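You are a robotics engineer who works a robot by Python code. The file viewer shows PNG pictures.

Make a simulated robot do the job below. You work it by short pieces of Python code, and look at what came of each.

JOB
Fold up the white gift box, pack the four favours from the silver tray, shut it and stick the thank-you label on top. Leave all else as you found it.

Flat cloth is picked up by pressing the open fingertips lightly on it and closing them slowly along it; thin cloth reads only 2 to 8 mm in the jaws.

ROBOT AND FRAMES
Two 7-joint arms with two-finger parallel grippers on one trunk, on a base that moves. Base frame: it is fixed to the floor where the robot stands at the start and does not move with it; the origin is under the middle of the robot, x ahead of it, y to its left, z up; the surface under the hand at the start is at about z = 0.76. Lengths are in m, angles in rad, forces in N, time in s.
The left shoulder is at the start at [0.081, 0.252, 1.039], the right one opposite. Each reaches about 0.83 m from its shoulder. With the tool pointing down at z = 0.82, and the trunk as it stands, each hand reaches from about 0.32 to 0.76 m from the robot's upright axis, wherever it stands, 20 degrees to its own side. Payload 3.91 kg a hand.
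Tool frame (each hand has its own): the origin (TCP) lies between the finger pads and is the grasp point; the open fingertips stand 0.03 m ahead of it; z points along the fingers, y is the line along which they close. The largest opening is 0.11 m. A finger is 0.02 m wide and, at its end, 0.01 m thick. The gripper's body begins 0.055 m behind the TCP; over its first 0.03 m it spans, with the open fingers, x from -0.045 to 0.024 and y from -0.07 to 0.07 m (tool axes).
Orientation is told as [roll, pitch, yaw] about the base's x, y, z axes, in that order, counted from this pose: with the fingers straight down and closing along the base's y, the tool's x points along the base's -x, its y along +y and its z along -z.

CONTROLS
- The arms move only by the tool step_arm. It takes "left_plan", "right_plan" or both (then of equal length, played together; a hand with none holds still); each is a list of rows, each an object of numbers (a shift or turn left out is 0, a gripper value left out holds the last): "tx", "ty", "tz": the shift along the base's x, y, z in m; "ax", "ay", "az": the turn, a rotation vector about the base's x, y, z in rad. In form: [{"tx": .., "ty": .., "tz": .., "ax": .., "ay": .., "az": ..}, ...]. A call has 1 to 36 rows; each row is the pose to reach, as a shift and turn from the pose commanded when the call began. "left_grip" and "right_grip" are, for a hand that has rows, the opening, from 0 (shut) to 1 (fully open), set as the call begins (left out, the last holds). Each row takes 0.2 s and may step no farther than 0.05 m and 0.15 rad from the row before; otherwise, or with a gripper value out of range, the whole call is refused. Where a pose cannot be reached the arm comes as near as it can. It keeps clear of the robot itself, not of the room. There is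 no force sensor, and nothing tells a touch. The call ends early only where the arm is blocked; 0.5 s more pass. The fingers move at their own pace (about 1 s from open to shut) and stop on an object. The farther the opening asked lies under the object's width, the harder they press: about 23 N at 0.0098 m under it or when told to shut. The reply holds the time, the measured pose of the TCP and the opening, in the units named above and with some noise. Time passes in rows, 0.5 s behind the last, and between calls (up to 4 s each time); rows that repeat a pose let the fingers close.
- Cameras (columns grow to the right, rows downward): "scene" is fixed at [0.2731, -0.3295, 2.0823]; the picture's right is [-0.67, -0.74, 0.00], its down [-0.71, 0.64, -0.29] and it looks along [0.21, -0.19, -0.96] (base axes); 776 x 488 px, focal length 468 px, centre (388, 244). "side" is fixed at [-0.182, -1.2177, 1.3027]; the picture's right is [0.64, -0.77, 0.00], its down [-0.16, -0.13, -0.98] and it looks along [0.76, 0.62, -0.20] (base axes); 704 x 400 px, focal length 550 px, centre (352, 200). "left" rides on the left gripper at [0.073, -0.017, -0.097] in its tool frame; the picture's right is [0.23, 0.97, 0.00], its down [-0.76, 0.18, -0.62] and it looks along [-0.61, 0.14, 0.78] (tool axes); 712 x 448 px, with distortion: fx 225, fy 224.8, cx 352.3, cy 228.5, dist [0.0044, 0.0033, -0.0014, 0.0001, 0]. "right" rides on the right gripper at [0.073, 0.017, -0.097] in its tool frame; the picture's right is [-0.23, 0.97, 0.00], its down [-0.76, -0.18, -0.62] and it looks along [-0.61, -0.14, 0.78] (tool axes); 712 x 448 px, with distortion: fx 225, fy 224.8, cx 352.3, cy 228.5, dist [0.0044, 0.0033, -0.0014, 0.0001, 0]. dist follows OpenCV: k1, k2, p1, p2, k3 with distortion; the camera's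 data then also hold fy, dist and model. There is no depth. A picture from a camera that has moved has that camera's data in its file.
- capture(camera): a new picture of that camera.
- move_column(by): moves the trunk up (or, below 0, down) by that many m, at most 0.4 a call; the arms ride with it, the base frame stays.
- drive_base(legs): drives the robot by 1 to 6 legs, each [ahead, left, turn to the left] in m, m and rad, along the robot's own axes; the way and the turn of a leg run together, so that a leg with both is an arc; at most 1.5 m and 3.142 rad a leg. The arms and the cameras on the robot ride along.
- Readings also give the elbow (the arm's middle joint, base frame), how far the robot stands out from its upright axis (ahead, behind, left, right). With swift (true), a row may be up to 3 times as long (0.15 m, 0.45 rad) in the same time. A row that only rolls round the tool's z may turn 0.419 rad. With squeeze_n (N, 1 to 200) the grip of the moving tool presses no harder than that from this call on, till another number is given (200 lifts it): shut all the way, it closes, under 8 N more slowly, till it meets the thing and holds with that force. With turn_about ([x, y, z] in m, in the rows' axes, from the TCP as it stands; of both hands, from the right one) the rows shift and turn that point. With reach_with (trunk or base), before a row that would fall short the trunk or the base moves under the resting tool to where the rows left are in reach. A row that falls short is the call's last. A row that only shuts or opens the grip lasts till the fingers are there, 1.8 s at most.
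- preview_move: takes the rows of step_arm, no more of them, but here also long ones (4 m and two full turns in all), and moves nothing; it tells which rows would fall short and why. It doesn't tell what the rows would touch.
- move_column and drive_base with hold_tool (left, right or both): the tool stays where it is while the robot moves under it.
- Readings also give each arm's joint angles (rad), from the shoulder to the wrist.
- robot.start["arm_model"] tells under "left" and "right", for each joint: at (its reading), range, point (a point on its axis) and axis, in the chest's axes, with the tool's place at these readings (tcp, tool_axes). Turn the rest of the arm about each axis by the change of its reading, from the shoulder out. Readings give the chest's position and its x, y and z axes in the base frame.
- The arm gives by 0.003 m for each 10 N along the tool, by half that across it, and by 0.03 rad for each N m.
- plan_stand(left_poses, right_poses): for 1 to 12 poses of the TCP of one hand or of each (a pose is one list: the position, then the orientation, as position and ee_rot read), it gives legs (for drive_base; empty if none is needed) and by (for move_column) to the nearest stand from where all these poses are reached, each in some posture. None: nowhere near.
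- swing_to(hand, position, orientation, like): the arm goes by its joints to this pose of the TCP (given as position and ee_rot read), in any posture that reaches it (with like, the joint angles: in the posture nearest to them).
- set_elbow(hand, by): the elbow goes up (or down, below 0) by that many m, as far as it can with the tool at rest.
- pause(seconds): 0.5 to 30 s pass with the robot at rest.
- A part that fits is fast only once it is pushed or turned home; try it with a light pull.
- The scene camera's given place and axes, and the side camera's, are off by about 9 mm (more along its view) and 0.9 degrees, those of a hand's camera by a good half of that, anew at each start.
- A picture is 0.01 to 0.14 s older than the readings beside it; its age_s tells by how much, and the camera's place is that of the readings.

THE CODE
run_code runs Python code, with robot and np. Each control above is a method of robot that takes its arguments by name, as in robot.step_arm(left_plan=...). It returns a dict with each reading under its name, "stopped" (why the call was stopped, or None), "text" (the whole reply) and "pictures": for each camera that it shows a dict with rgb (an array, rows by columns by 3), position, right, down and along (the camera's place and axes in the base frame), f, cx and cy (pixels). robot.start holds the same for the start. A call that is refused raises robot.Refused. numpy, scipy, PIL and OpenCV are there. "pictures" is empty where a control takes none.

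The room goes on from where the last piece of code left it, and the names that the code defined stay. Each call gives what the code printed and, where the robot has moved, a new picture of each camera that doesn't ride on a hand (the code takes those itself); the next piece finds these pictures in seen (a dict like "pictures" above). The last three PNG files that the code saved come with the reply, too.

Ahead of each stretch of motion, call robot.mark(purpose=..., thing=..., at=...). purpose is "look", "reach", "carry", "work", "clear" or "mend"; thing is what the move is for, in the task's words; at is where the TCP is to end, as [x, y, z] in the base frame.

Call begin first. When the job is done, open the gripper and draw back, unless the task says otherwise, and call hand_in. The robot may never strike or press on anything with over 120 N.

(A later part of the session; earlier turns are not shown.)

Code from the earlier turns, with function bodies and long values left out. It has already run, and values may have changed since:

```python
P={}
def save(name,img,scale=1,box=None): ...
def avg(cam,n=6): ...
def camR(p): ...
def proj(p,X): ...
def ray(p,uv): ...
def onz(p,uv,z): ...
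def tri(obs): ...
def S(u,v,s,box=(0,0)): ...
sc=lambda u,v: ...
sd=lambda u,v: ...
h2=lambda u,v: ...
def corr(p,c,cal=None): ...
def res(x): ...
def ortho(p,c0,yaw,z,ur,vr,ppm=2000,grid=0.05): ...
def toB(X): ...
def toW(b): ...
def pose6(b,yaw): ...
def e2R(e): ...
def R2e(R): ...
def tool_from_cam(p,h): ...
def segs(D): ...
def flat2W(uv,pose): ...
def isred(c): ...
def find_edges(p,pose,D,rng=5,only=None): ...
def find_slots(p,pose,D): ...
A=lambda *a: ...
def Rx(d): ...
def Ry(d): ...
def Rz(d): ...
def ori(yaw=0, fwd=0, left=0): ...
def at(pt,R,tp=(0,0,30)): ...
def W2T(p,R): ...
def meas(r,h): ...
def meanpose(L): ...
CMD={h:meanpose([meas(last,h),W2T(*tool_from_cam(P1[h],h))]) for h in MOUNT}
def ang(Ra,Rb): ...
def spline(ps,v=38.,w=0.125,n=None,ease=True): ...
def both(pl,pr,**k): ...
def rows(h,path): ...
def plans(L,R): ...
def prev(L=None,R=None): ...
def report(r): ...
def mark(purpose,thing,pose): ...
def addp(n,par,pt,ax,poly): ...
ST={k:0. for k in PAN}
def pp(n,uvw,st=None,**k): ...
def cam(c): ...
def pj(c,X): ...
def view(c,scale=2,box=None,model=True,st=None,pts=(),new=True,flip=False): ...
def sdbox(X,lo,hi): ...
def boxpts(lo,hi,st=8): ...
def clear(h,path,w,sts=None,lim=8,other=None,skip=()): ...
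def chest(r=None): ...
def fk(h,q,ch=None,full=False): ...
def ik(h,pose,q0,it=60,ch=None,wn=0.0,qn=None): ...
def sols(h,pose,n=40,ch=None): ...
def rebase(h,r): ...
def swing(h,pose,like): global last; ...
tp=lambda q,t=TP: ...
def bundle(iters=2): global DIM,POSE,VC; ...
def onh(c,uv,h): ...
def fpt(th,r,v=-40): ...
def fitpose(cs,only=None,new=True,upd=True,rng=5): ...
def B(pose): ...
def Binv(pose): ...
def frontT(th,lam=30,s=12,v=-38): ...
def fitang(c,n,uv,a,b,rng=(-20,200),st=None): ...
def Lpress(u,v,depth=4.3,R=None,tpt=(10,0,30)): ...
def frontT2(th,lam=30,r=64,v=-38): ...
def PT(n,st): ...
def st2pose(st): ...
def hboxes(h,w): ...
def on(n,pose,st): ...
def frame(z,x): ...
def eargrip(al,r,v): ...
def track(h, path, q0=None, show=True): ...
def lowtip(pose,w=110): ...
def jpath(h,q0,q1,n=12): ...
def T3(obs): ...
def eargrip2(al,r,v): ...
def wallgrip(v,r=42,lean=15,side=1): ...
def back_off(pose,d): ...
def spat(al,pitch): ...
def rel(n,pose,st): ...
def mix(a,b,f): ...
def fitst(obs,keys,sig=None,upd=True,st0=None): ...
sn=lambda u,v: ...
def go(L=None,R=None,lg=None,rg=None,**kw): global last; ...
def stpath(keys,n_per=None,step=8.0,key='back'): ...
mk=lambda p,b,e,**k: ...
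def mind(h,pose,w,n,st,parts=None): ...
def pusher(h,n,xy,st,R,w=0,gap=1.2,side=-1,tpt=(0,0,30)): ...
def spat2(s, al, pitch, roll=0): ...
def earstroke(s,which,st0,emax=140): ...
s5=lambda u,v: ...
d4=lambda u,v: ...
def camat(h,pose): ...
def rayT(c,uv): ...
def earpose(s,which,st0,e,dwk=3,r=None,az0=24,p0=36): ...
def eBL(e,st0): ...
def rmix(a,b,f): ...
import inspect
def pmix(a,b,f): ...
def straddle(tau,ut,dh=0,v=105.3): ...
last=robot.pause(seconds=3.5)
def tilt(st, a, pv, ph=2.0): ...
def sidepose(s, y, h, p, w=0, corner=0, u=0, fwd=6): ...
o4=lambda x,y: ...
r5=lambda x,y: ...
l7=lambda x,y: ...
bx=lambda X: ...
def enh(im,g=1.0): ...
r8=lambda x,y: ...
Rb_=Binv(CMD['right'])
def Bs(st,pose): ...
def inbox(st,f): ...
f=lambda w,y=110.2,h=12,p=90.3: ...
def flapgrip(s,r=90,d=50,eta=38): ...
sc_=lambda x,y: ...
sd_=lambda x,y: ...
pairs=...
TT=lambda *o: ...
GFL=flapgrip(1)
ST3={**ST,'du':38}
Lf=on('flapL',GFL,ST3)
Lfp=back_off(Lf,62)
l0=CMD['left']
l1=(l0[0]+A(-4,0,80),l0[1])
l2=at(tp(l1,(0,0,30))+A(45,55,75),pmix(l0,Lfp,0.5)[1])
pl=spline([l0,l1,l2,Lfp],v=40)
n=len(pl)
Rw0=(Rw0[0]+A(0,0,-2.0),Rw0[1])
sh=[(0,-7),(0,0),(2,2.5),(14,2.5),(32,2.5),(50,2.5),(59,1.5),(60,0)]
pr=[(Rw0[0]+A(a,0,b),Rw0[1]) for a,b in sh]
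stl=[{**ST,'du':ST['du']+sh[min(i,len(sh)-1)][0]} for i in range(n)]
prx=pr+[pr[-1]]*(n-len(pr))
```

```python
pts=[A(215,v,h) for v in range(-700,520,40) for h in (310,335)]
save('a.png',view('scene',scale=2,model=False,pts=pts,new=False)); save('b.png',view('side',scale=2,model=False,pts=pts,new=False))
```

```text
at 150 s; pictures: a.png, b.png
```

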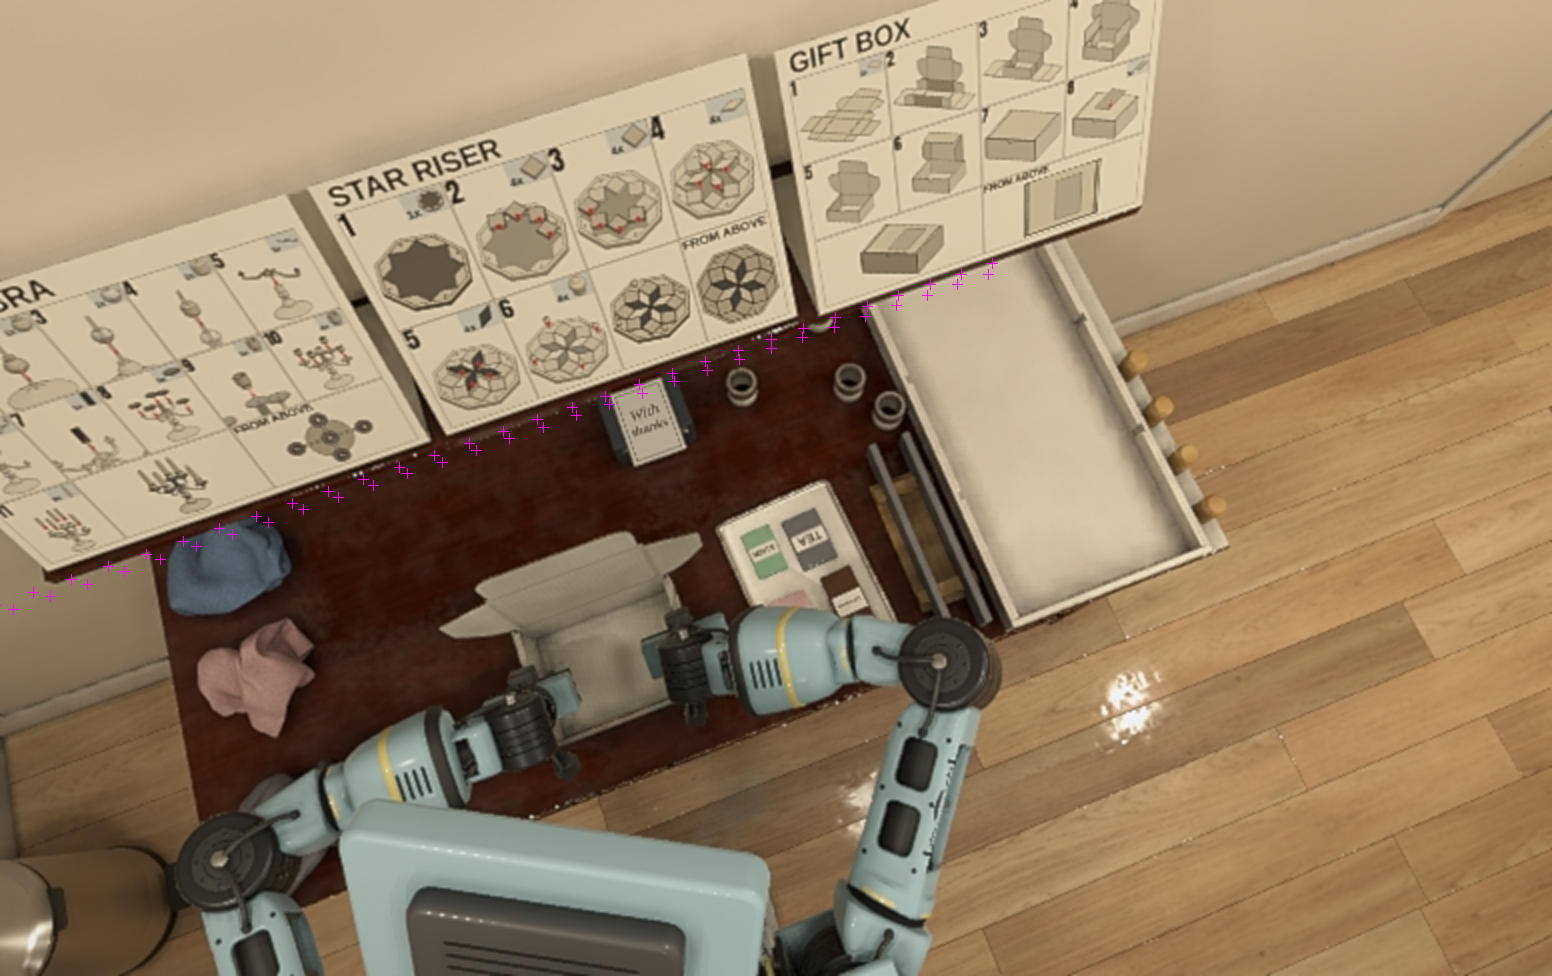

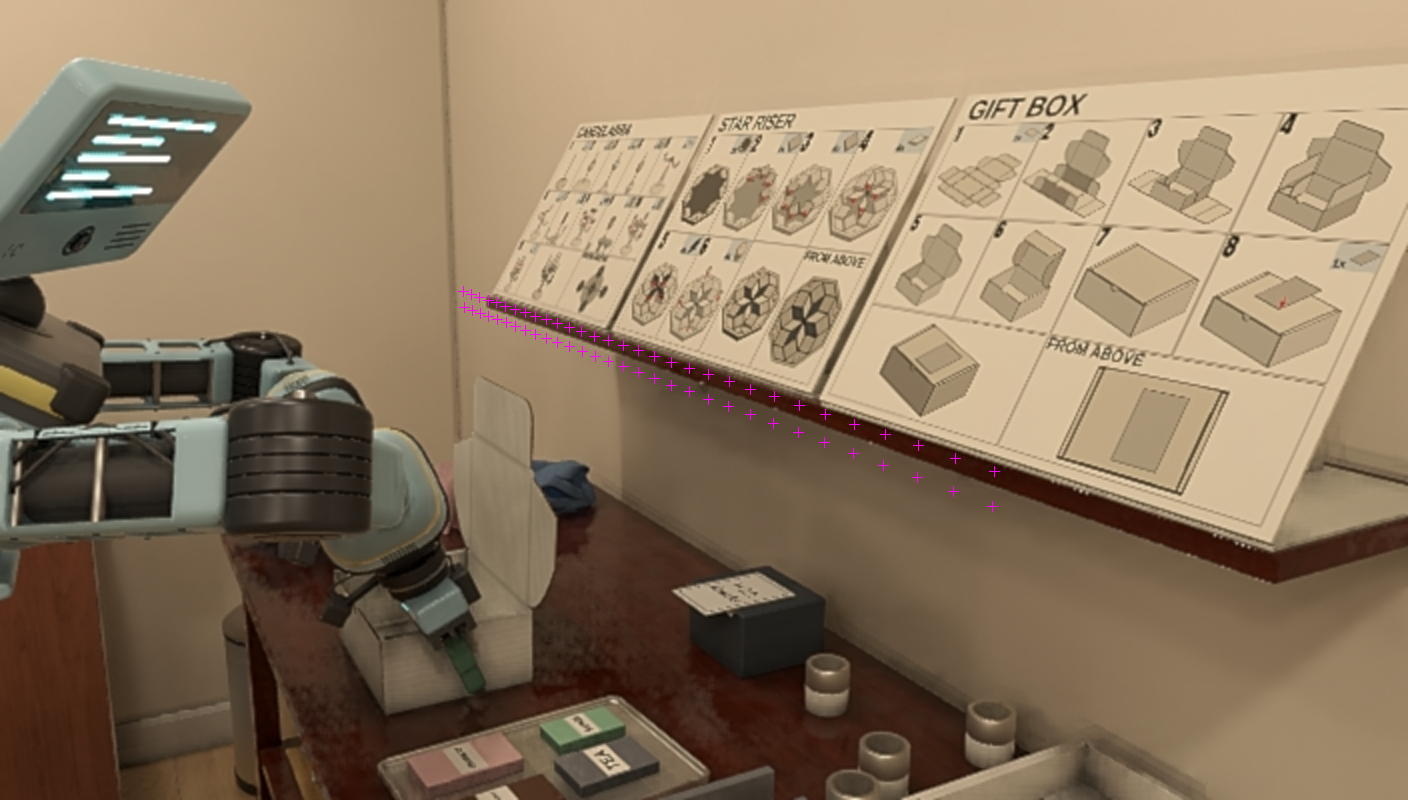

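```python
mark('carry','white gift box',pr[-1])
go(L=pl[:8],R=pr)
ST['du']=38
FAV={'almonds':dict(c=(-62.5,-353.5),yaw=3.7,L=89,W=56,top=16.6),'chocolate':dict(c=(-58,-433),yaw=3,L=100,W=45,top=14.3),'tea':dict(c=(47.4,-414.4),yaw=3.6,L=78,W=52,top=14.3),'mints':dict(c=(53.5,-346.3),yaw=3.3,L=70,W=43,top=15.2)}
TAU=8
def favpose(n,h=5.5):
    f=FAV[n]; return at((*f['c'],h),Rz(f['yaw'])@ori(0,TAU))
Ga=favpose('almonds'); Gp=(Ga[0]+A(0,0,55),Ga[1])
r0=CMD['right']; r1=(r0[0]+A(-6,-3,80),r0[1]); r2=at(A(0,-290,100),pmix(r0,Gp,0.6)[1])
pr2=[r0]+spline([r0,r1,r2,Gp],v=42)
print(len(pr2)); clear('right',pr2[1:],72,lim=12)
prev(L=pl[8:],R=pr2)
mark('reach','favour: almonds',Ga)
go(R=[r0],rg=72,squeeze_n=200)
go(L=pl[8:],R=pr2[1:],lg=30,squeeze_n=200)
def favpts(n):
    f=FAV[n]; return [Rz(f['yaw'])@A(a*f['L']/2,b*f['W']/2,0)+A(*f['c'],f['top']) for a,b in((1,1),(1,-1),(-1,-1),(-1,1))]
save('a.png',view('right',scale=2,pts=sum([favpts(n) for n in FAV],[]))); save('b.png',view('left',scale=2)); save('c.png',view('scene',scale=5,box=(200,220,400,390)))
```

```text
t 152.4 stopped None
l tip [ 19.4  48.7 153.9] err [ 0.4 -0.9 -2.2] rot [ 0.06 -0.06 -0.14] w 22.4 q [2.222, 0.592, -1.482, 1.902, 1.403, -1.265, 0.747]
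r tip [  54.8 -204.2   11.3] err [0.7 1.4 1.5] rot [0.24 0.53 0.21] w 9.3 q [2.342, 0.679, -2.061, 1.84, 1.216, -1.035, 1.278]
9
clear right {}
preview: every row is in reach
t 153.4 stopped None
l tip [ 19.7  48.9 153.8] err [ 0.6 -0.8 -2.2] rot [ 0.05 -0.05 -0.12] w 22.4 q [2.22, 0.592, -1.482, 1.902, 1.403, -1.265, 0.747]
r tip [  55.5 -204.6   12.1] err [1.3 1.  2.2] rot [-0.04  0.28  0.26] w 71.5 q [2.342, 0.679, -2.061, 1.84, 1.21, -1.037, 1.279]
t 155.6 stopped None
l tip [124.5  83.2 218.1] err [ 0.5 -2.  -0.1] rot [0.01 0.1  0.18] w 30.4 q [2.176, 0.405, -1.234, 0.988, 1.962, -1.517, -0.909]
r tip [ -61.6 -353.5   59.3] err [ 0.9 -0.1 -1.2] rot [0.11 0.13 0.03] w 71.5 q [2.562, 1.201, -2.089, 2.072, 1.539, -1.285, 0.777]
at 156 s; pictures: scene, side, a.png, b.png, c.png
```

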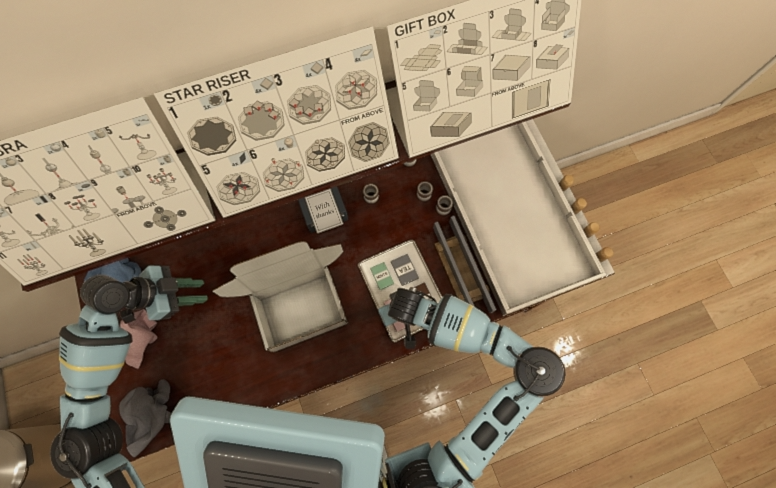

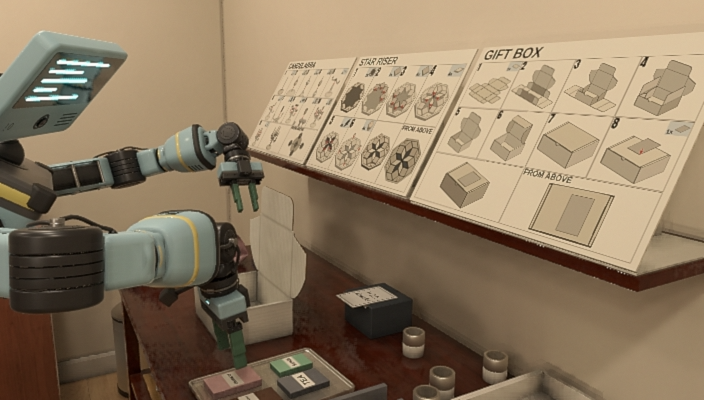

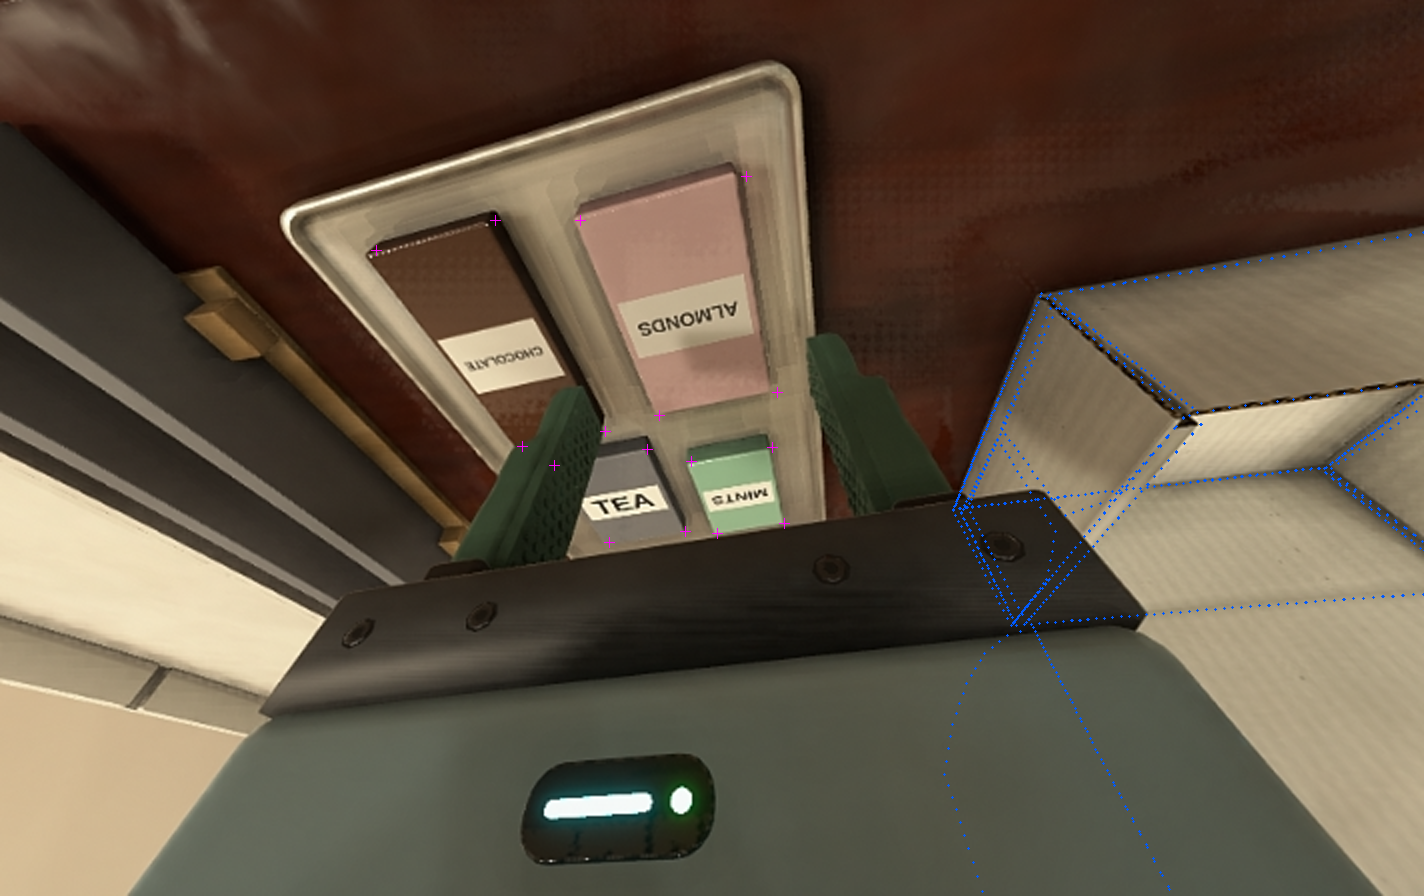

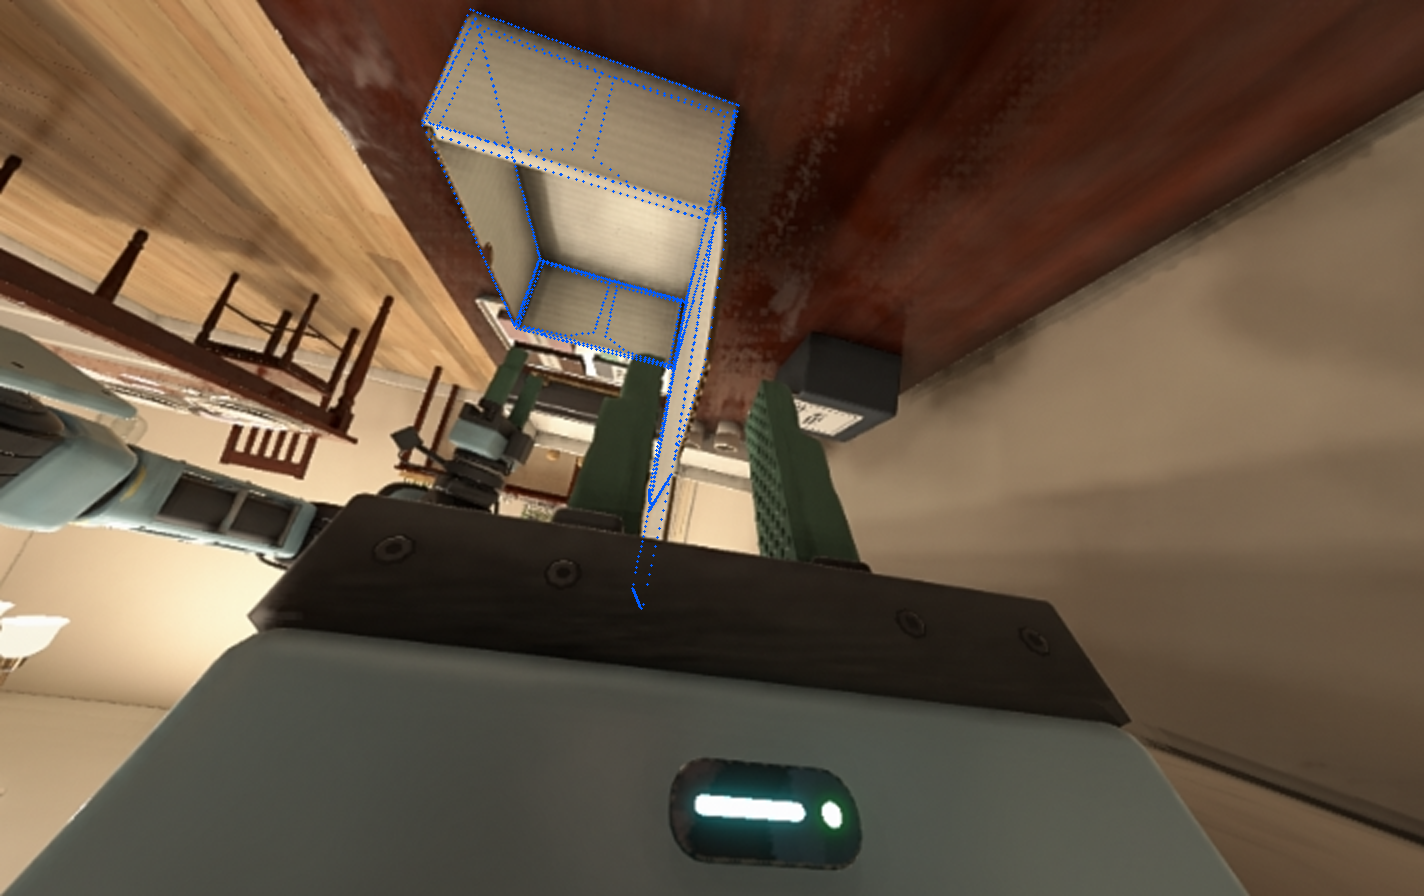

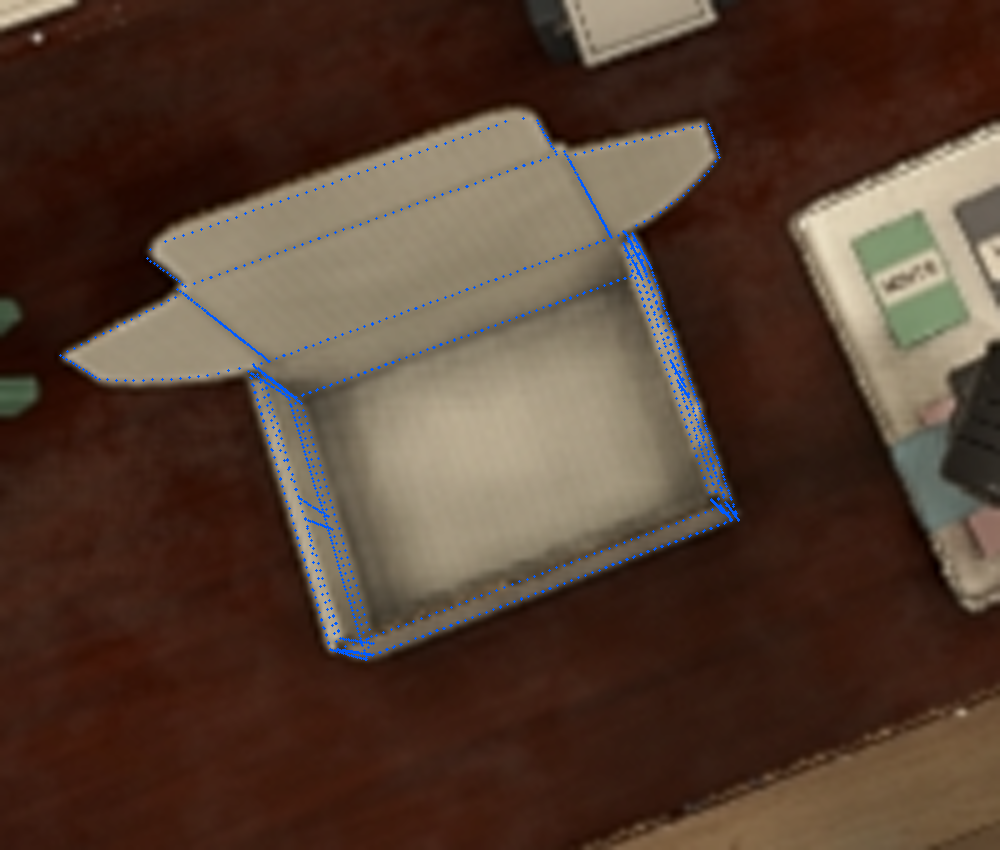

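```python
P['right']=avg('right',8); PT0=dict(P['right'])
save('a.png',view('right',scale=6,box=(170,70,420,285),model=False,pts=sum([favpts(n) for n in FAV],[]),new=False))
```

```text
at 156 s; pictures: a.png
```

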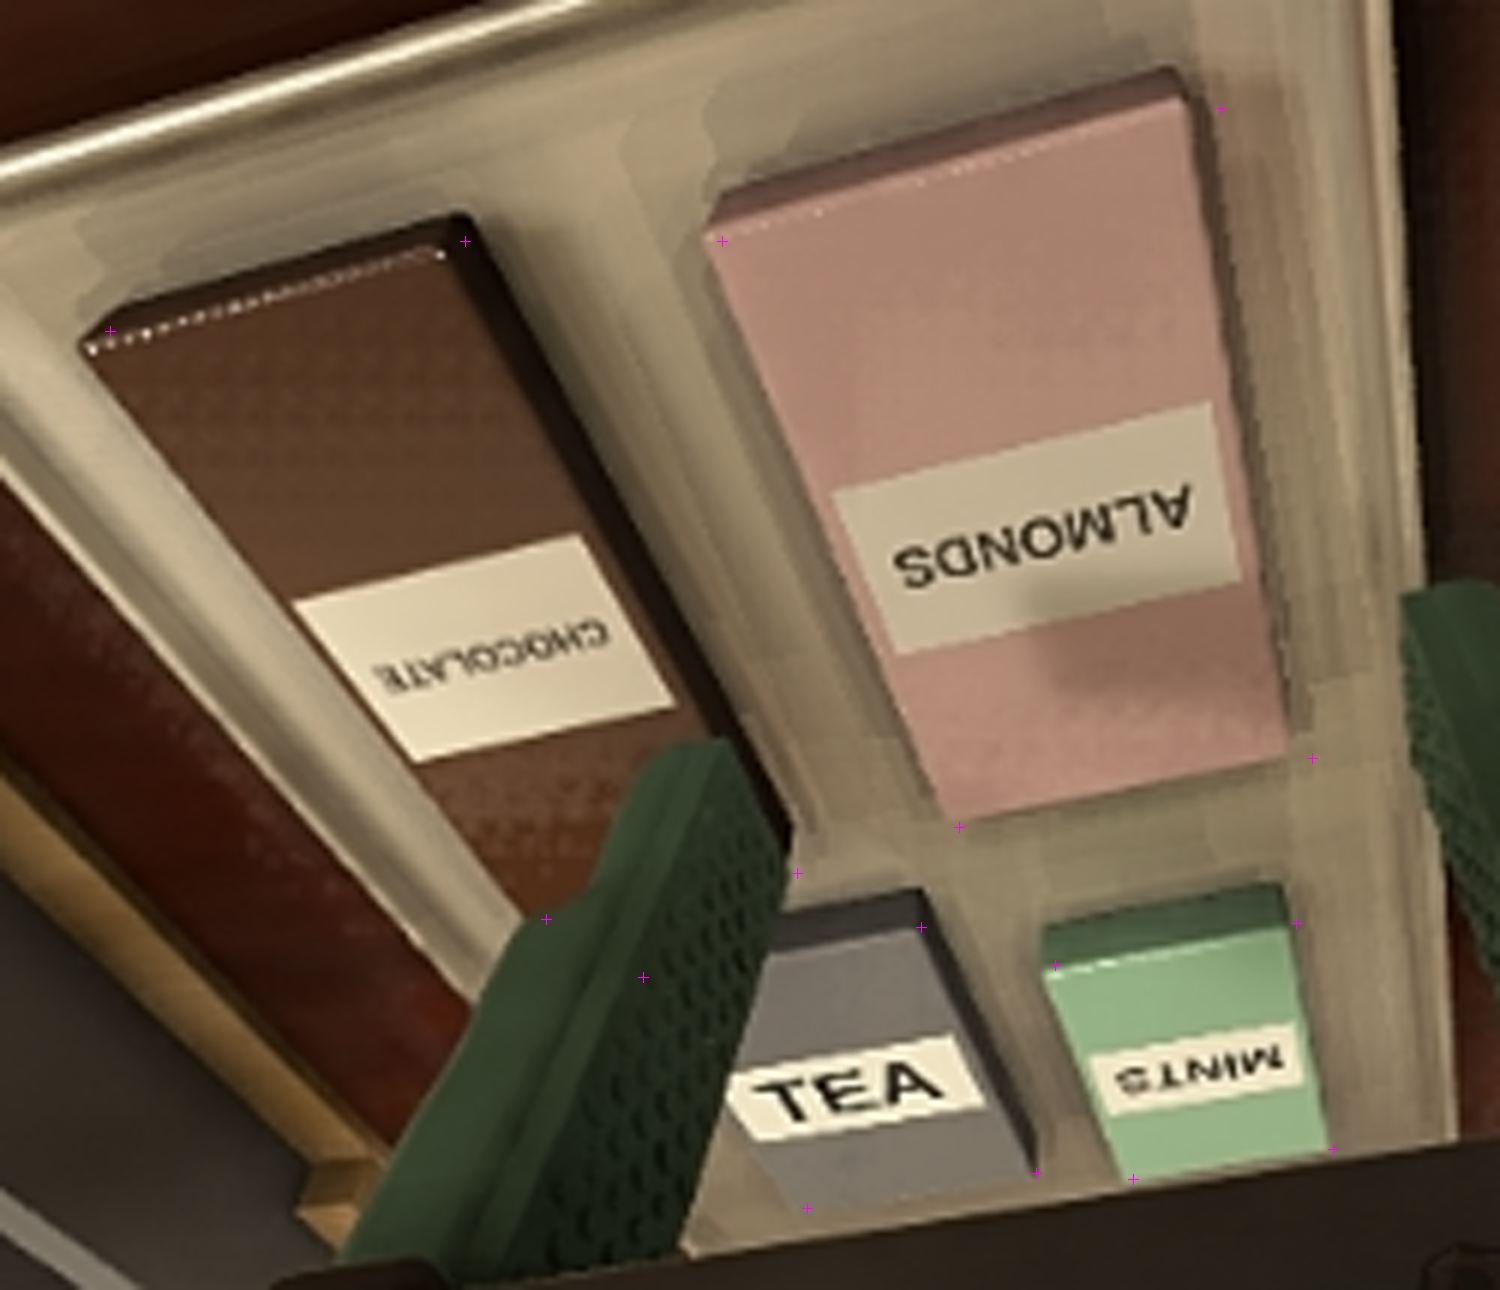

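```python
r6=lambda x,y:S(x,y,6,(170,70))
cr=corr(PT0,'right')
def q3(p,h): return onh(cr,r6(*p),h)
for n,(top,ps_) in {'almonds':(16.6,[(1288,750),(955,823),(703,237),(1186,98)]),'mints':(15.2,[(1329,1148),(1122,1181),(1040,973),(1288,928)]),'tea':(14.3,[(1033,1173),(800,1208),None,(912,928)]),'choc':(14.3,[None,None,(80,347),(442,247)])}.items():
    print(n,[None if p is None else np.round(q3(p,top),1).tolist() for p in ps_])
print('choc band',[np.round(q3(p,14.3),1).tolist() for p in [(677,706),(418,763),(294,603),(581,533)]])
print(TT((cr,r6(703,237)),('side',sd_(272,470))) if False else '')
# floor height from the bottom edge of the near faces
for n,pt,pb,top in(('alm',(1186,98),(1172,66),16.6),('mints',(1288,928),(1280,882),15.2),('tea',(912,928),(922,887),14.3),('choc',(442,247),(465,211),14.3)):
    X=q3(pt,top); hs=np.arange(-4,10,.25); d=[np.linalg.norm(pj(PT0 if False else 'right',A(X[0],X[1],h))[0]-r6(*pb)) for h in hs]; print(n,hs[np.argmin(d)],round(min(d),1))
```

```text
almonds [[-22.1, -326.2, 16.6], [-17.1, -379.0, 16.6], [-105.8, -386.2, 16.6], [-110.2, -331.8, 16.6]]
mints [[86.7, -323.6, 15.2], [90.2, -368.1, 15.2], [21.5, -372.8, 15.2], [18.2, -328.3, 15.2]]
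tea [[84.7, -386.6, 14.3], [87.8, -439.4, 14.3], None, [6.9, -392.6, 14.3]]
choc [None, None, [-105.6, -462.8, 14.3], [-109.0, -416.0, 14.3]]
choc band [[-44.8, -414.3, 14.3], [-41.7, -456.5, 14.3], [-70.2, -458.6, 14.3], [-73.3, -416.0, 14.3]]

alm 4.25 1.0
mints 3.5 0.1
tea 4.0 1.0
choc 4.0 0.8
at 156 s; pictures: none, as the robot has not moved
```

```python
FAV['almonds'].update(c=(-63.8,-355.8),W=53.7,yaw=4); FAV['chocolate'].update(c=(-57.5,-436.3),W=46.5,yaw=3.5); FAV['tea'].update(c=(47.3,-416),W=53,yaw=3.9); FAV['mints'].update(c=(54.2,-348.2),W=44.6,yaw=3.8)
def inpose(y,h,u=2): return B(at((u,y,h),ori(0,TAU)))
upz=lambda p,z:(p[0]+A(0,0,z),p[1])
def tiph(p): return tp(p,(0,0,30))[2]
def arch(a,b,top=112,v=44):
    # lift, cross over the box's rim, go down
    a1=upz(a,top-18-tiph(a)); b1=upz(b,top-18-tiph(b)); d=b[0]-a[0]; d[2]=0
    a1=(a1[0]+d*0.10,pmix(a,b,0.15)[1]); b1=(b1[0]-d*0.06,pmix(a,b,0.9)[1]); m=pmix(a,b,0.5); m=upz(m,top-tiph(m))
    return spline([a,a1,m,b1,b],v=v)
def pick(n,w,h=6.8):
    G=favpose(n,h); mark('reach','favour: '+n,G); go(R=spline([CMD['right'],G],v=30),rg=w); go(R=[G],rg=0,squeeze_n=12); return G
G=pick('almonds',68)
D=inpose(38,5.7); path=arch(G,D)
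for p in path: print(np.round(tp(p,(0,0,30))))
clear('right',path,54,other=(CMD['left'],30),lim=14); prev(R=path)
save('a.png',view('right',scale=2,model=False))
```

```text
t 156.9 stopped None
l tip [124.   82.9 217.4] err [-0.  -2.3 -0.8] rot [0.1  0.07 0.26] w 30.4 q [2.168, 0.408, -1.237, 0.991, 1.958, -1.51, -0.909]
r tip [ -63.5 -355.     6.4] err [ 0.3  0.8 -0.4] rot [0.15 0.1  0.16] w 67.5 q [2.447, 1.183, -2.138, 2.053, 1.436, -1.164, 0.794]
t 158.0 stopped None
l tip [124.   82.9 217.5] err [-0.  -2.3 -0.6] rot [0.09 0.07 0.26] w 30.4 q [2.168, 0.407, -1.237, 0.991, 1.958, -1.51, -0.909]
r tip [ -63.5 -355.     6.4] err [ 0.4  0.7 -0.4] rot [0.16 0.09 0.16] w 54.3 q [2.447, 1.185, -2.138, 2.053, 1.436, -1.164, 0.794]
[ -63. -353.   33.]
[ -59. -341.   75.]
[ -52. -324.   95.]
[ -42. -294.  104.]
[ -28. -255.  110.]
[ -14. -214.  112.]
[   0. -175.  111.]
[  16. -131.  107.]
[ 28. -95. 100.]
[ 35. -77.  91.]
[ 38. -67.  59.]
[ 40. -63.  23.]
[ 40. -62.   6.]
clear right {('tip+', 'base'): (3.2, 12), ('tip+', 'table'): (4.2, 12), ('tip-', 'base'): (3.2, 12), ('tip-', 'table'): (4.2, 12), ('body', 'eFL'): (11.5, 12), ('body', 'outL'): (10.7, 12), ('body', 'spL'): (6.5, 12), ('body', 'inL'): (6.5, 12)}
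preview: every row is in reach
at 158 s; pictures: scene, side, a.png
```

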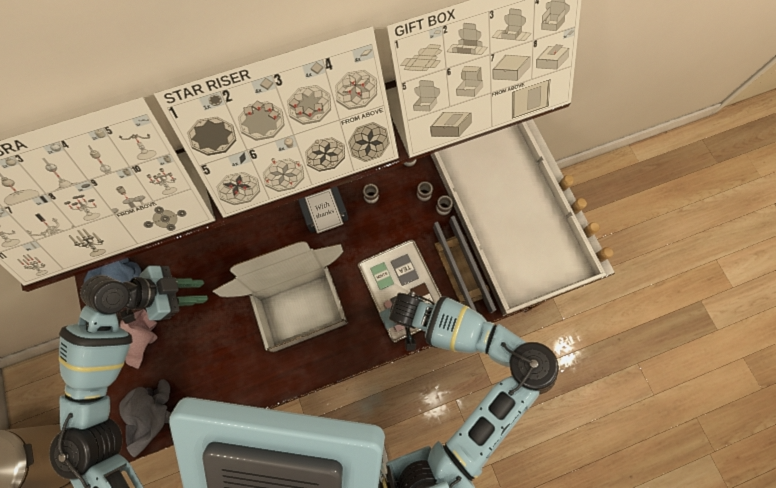

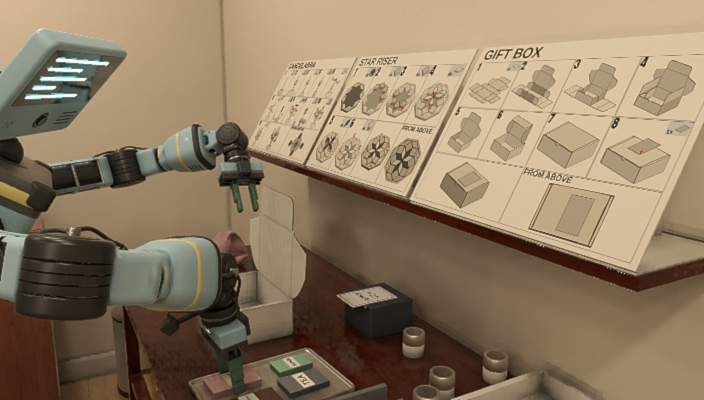

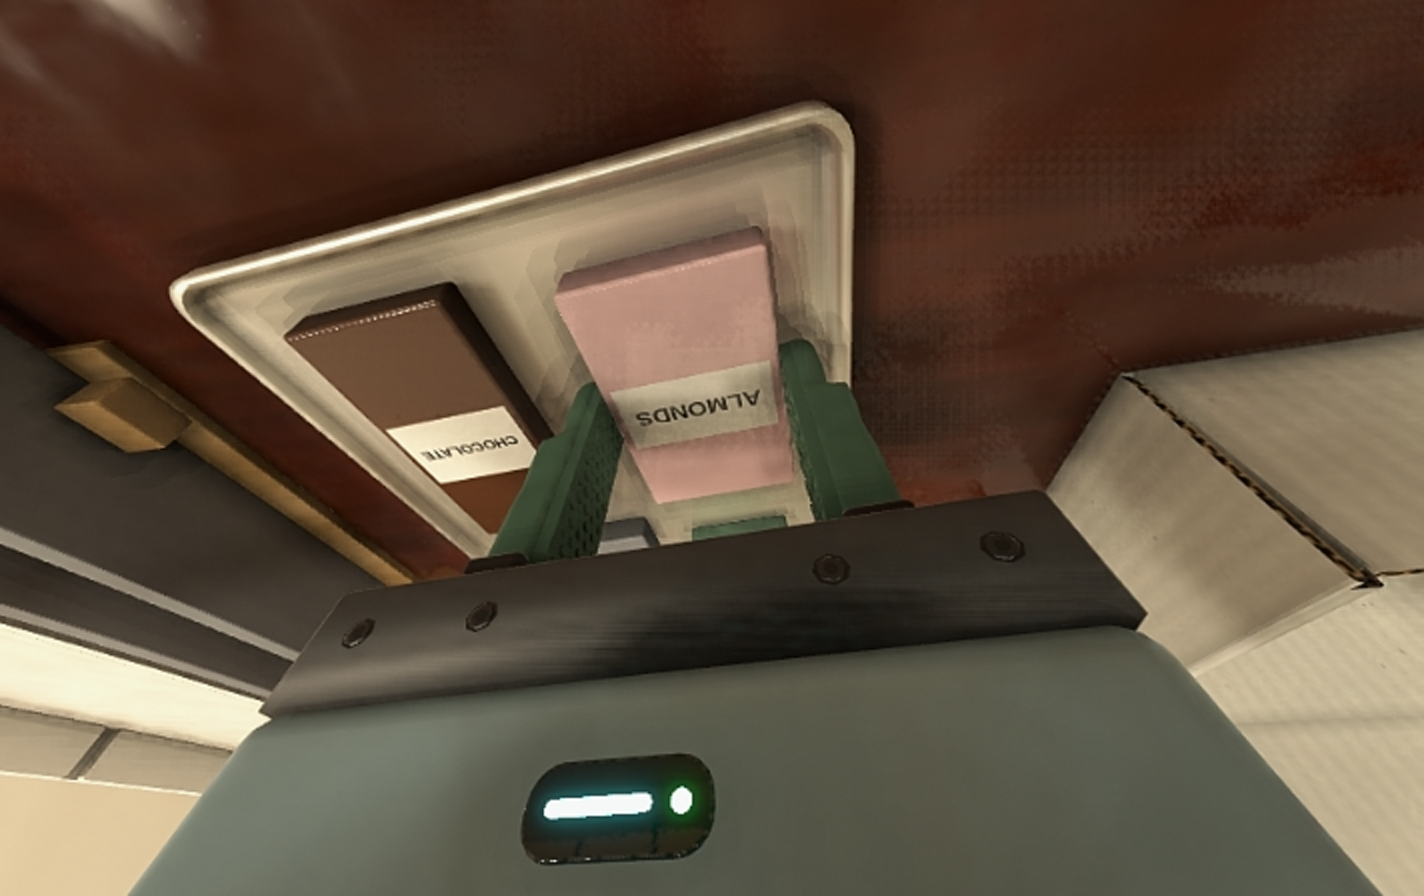

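```python
def carry(n,G,D):
    path=arch(G,upz(D,3))+[D]; mark('carry','favour: '+n,D); go(R=path)
carry('almonds',G,D)
save('a.png',view('right',scale=2)); save('b.png',view('left',scale=3,box=(180,0,400,220)))
```

```text
t 161.1 stopped None
l tip [123.8  82.9 218.1] err [-0.2 -2.3  0. ] rot [0.09 0.07 0.25] w 30.4 q [2.175, 0.408, -1.248, 0.99, 1.969, -1.506, -0.911]
r tip [ 40.6 -63.    5.4] err [ 0.6 -0.9 -0.3] rot [-0.06  0.01  0.23] w 54.3 q [2.272, 0.274, -1.95, 1.508, 1.583, -1.187, 1.22]
at 161 s; pictures: scene, side, a.png, b.png
```

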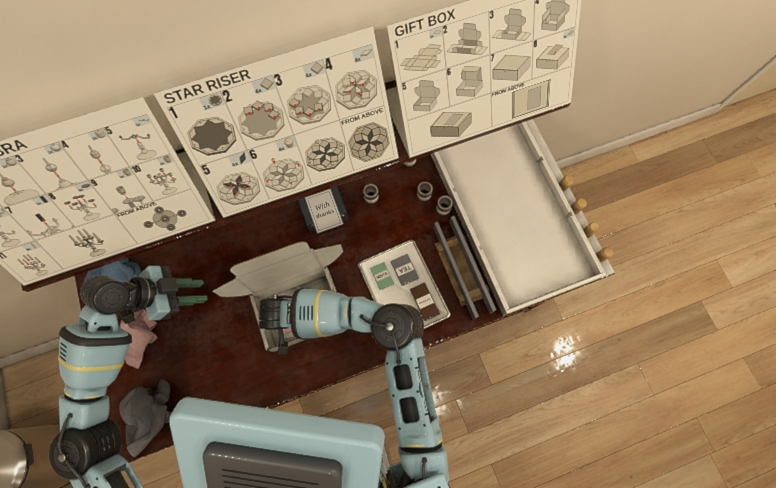

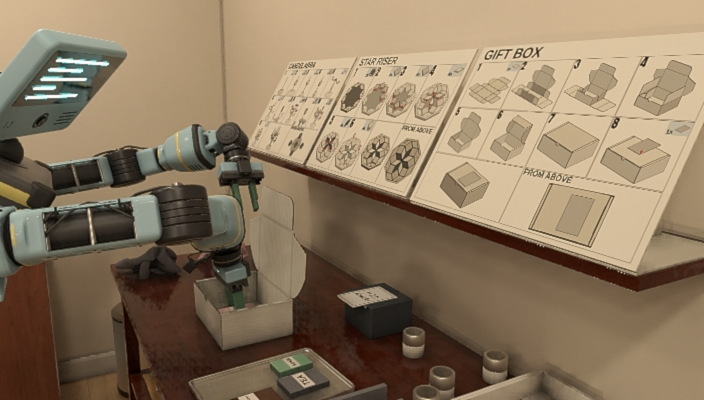

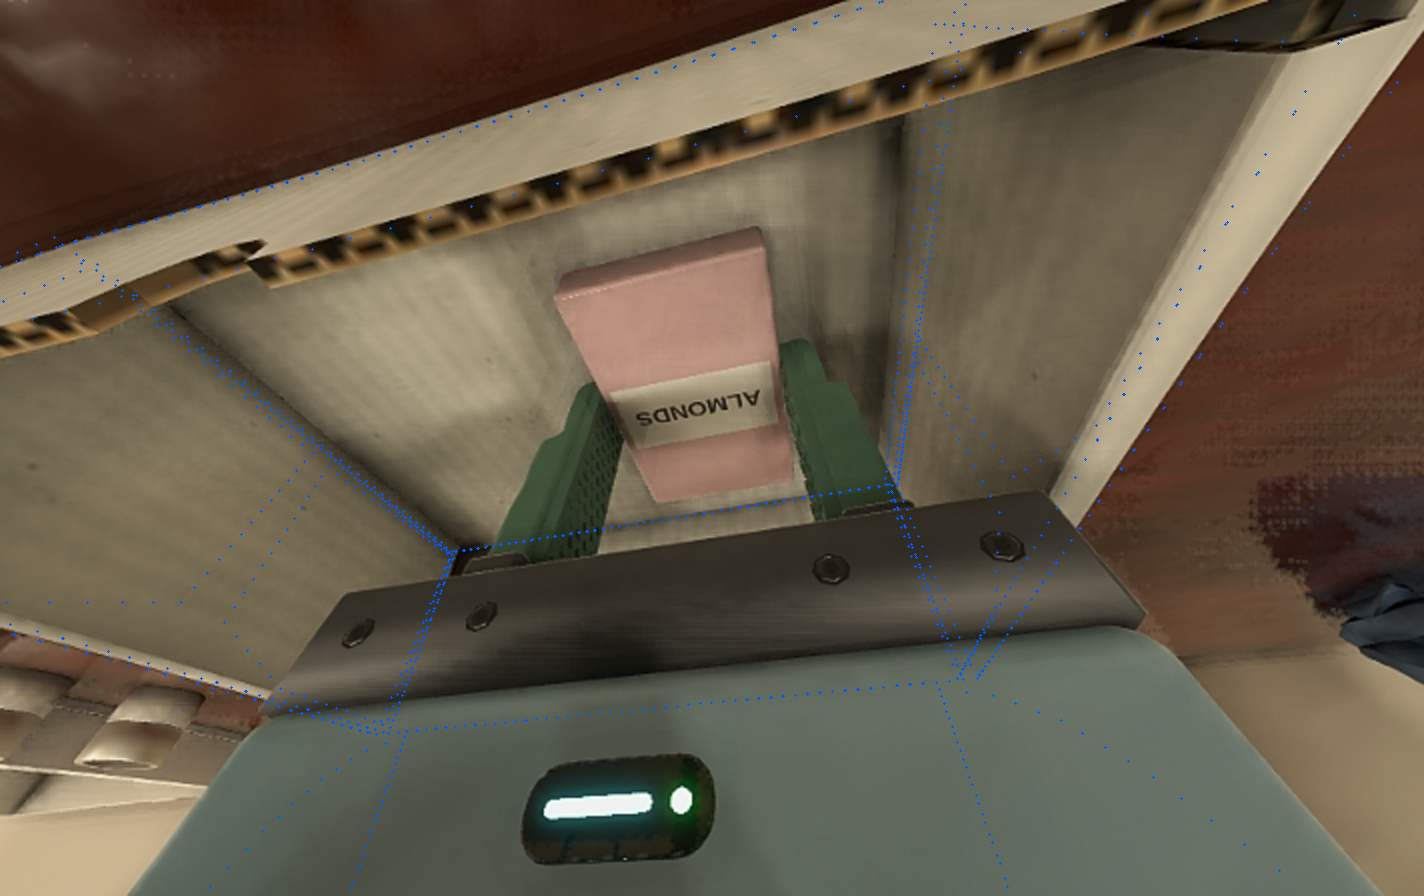

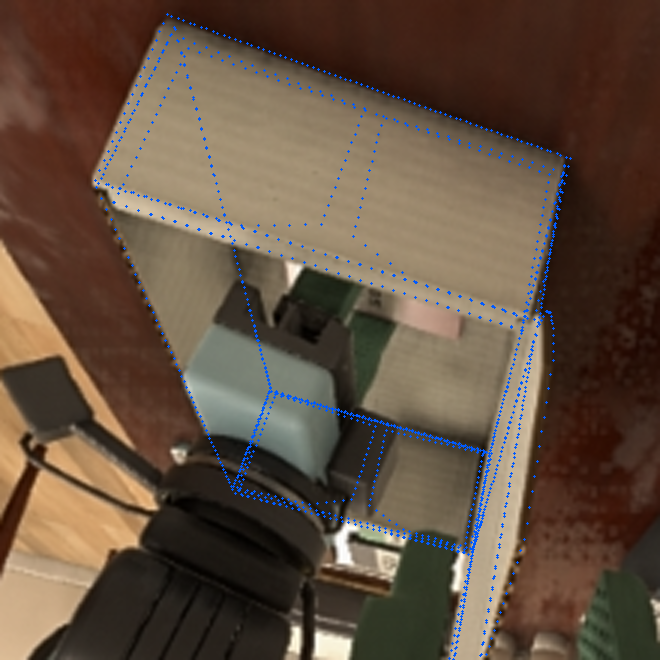

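```python
print('board top',TT(('scene',(436,224)),('side',(385,384))))
def fetch(n,w,h=6.8):
    D0=CMD['right']; G=favpose(n,h)
    mark('clear','favour in the box',upz(D0,90)); go(R=[D0],rg=w,squeeze_n=200)
    path=arch(D0,upz(G,5),top=104)+[G]; clear('right',path,w,other=(CMD['left'],30),lim=5)
    mark('reach','favour: '+n,G); go(R=path); go(R=[G],rg=0,squeeze_n=12)
    wv=last['right_gripper_width']*1000; assert abs(wv-FAV[n]['W'])<3,wv
    return G
G=fetch('chocolate',60)
save('a.png',view('right',scale=1,model=False))
carry('chocolate',G,inpose(-38,5.5))
save('b.png',view('right',scale=2,model=False))
```

```text
board top ([135.6, -544.2, 47.5], 1.9)
t 161.7 stopped None
l tip [123.8  82.7 218. ] err [-0.3 -2.5 -0.1] rot [0.09 0.07 0.24] w 30.4 q [2.175, 0.408, -1.248, 0.99, 1.969, -1.506, -0.911]
r tip [ 40.3 -62.2   4.7] err [ 0.2 -0.2 -1. ] rot [ 0.04 -0.02  0.15] w 60.5 q [2.271, 0.274, -1.95, 1.508, 1.581, -1.185, 1.222]
clear right {}
t 165.2 stopped None
l tip [123.8  82.8 217.8] err [-0.2 -2.4 -0.3] rot [0.1  0.08 0.25] w 30.4 q [2.171, 0.408, -1.244, 0.99, 1.965, -1.506, -0.911]
r tip [ -57.3 -436.8    6.3] err [ 0.1 -0.5 -0.5] rot [ 0.08 -0.08 -0.07] w 60.5 q [2.396, 1.333, -2.063, 1.915, 1.471, -1.192, 0.522]
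t 166.3 stopped None
l tip [123.9  82.8 218. ] err [-0.2 -2.4 -0.1] rot [0.09 0.07 0.25] w 30.4 q [2.171, 0.408, -1.244, 0.99, 1.965, -1.506, -0.911]
r tip [ -57.2 -436.8    6.4] err [ 0.2 -0.5 -0.4] rot [ 0.07 -0.19  0.05] w 47.2 q [2.396, 1.335, -2.063, 1.916, 1.47, -1.192, 0.522]
t 169.5 stopped None
l tip [123.7  82.9 218.1] err [-0.3 -2.3 -0. ] rot [0.09 0.07 0.25] w 30.4 q [2.187, 0.407, -1.241, 0.99, 1.967, -1.515, -0.904]
r tip [  40.  -138.5    5.6] err [-0.  -0.6  0.1] rot [ 0.15 -0.07  0.07] w 47.2 q [2.321, 0.473, -1.99, 1.635, 1.571, -1.159, 1.145]
at 169 s; pictures: scene, side, a.png, b.png
```

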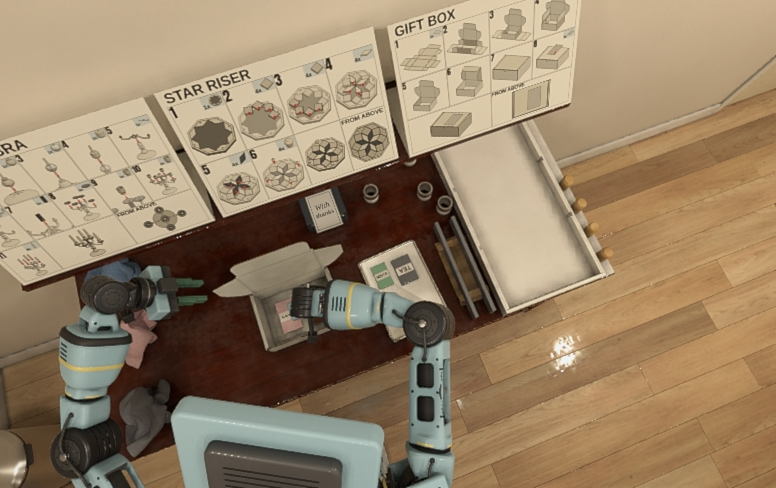

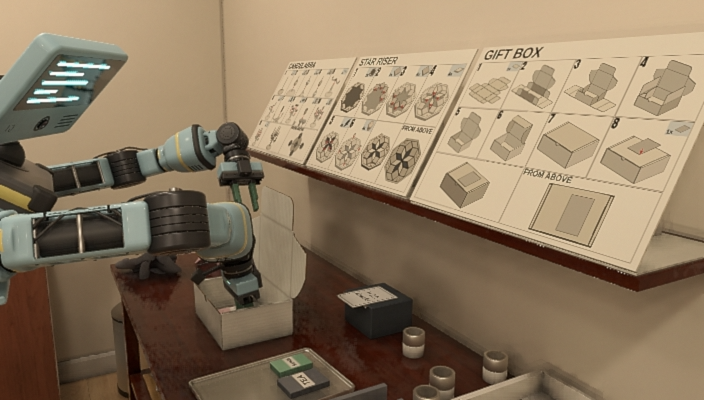

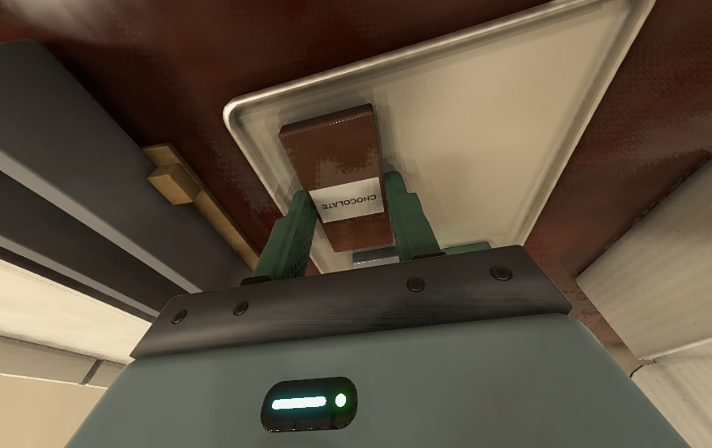

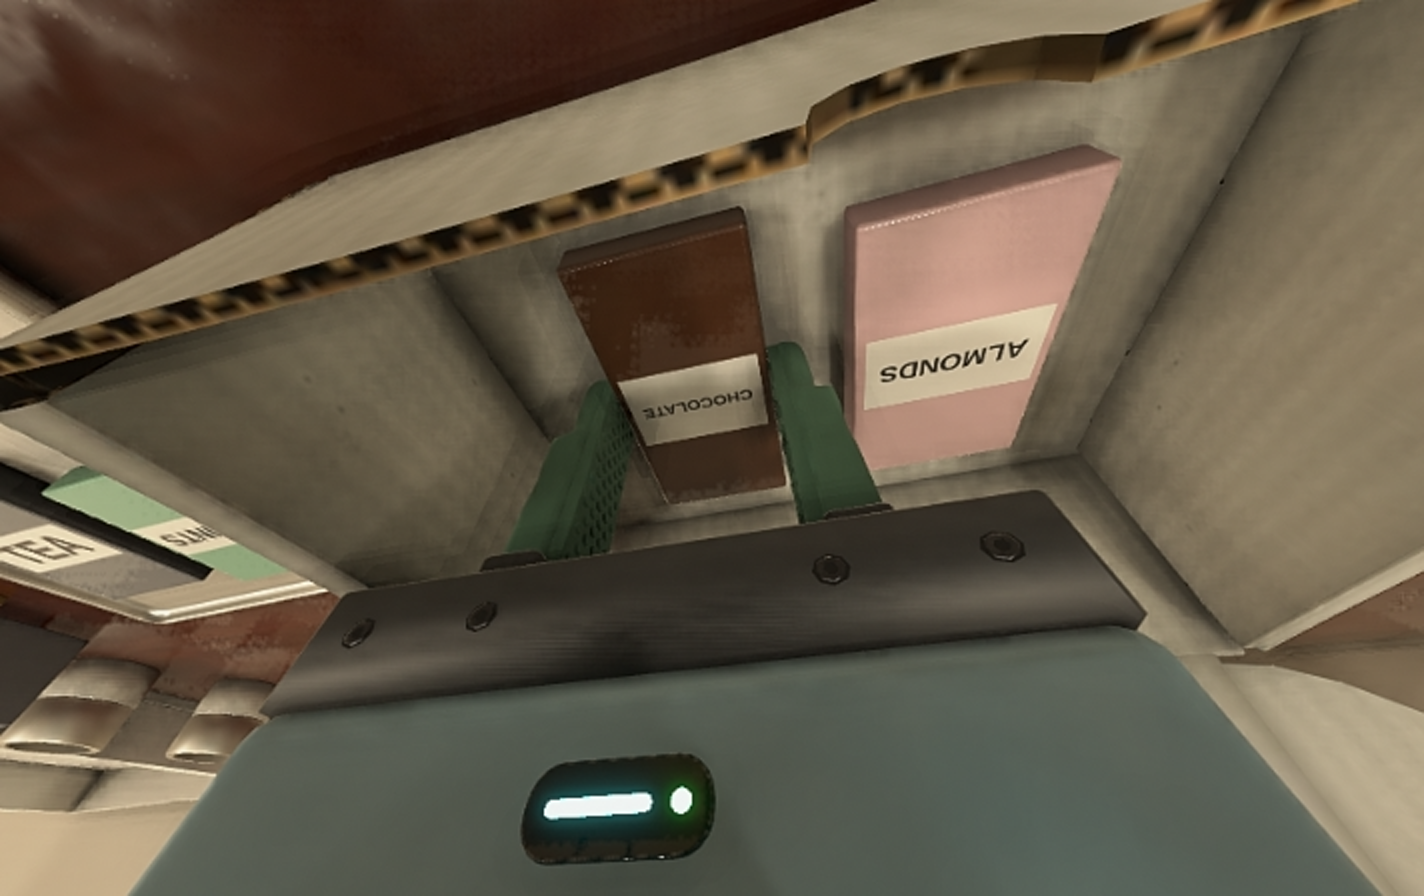

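```python
G=fetch('tea',62,h=6.6)
save('a.png',view('right',scale=2,model=False))
carry('tea',G,inpose(37.5,18.6))
save('b.png',view('right',scale=2,model=False))
```

```text
t 170.0 stopped None
l tip [123.8  82.7 217.9] err [-0.3 -2.5 -0.2] rot [0.09 0.08 0.24] w 30.4 q [2.187, 0.407, -1.241, 0.99, 1.967, -1.515, -0.904]
r tip [  39.9 -138.7    5.5] err [-0.1 -0.7  0. ] rot [ 0.14 -0.07  0.08] w 62.2 q [2.321, 0.473, -1.99, 1.637, 1.571, -1.159, 1.145]
clear right {}
t 172.9 stopped None
l tip [123.7  82.8 218. ] err [-0.3 -2.4 -0.1] rot [0.09 0.07 0.25] w 30.4 q [2.176, 0.408, -1.243, 0.99, 1.965, -1.51, -0.909]
r tip [  47.5 -415.6    7. ] err [0.3 0.3 0.4] rot [0.21 0.21 0.14] w 62.2 q [2.314, 1.014, -2.005, 1.52, 1.623, -1.154, 0.41]
t 173.6 stopped None
l tip [123.8  82.8 218. ] err [-0.2 -2.4 -0.1] rot [0.09 0.07 0.25] w 30.4 q [2.176, 0.408, -1.243, 0.99, 1.965, -1.51, -0.909]
r tip [  47.5 -415.6    7. ] err [0.3 0.3 0.4] rot [0.21 0.2  0.14] w 54.0 q [2.314, 1.014, -2.005, 1.52, 1.621, -1.154, 0.41]
t 176.8 stopped None
l tip [123.6  82.9 217.8] err [-0.4 -2.3 -0.3] rot [0.1  0.07 0.18] w 30.4 q [2.175, 0.408, -1.244, 0.99, 1.965, -1.508, -0.909]
r tip [ 41.5 -63.6  19.2] err [ 1.5 -1.1  0.6] rot [ 0.11 -0.06  0.15] w 53.6 q [2.311, 0.279, -1.958, 1.52, 1.616, -1.187, 1.215]
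at 177 s; pictures: scene, side, a.png, b.png
```

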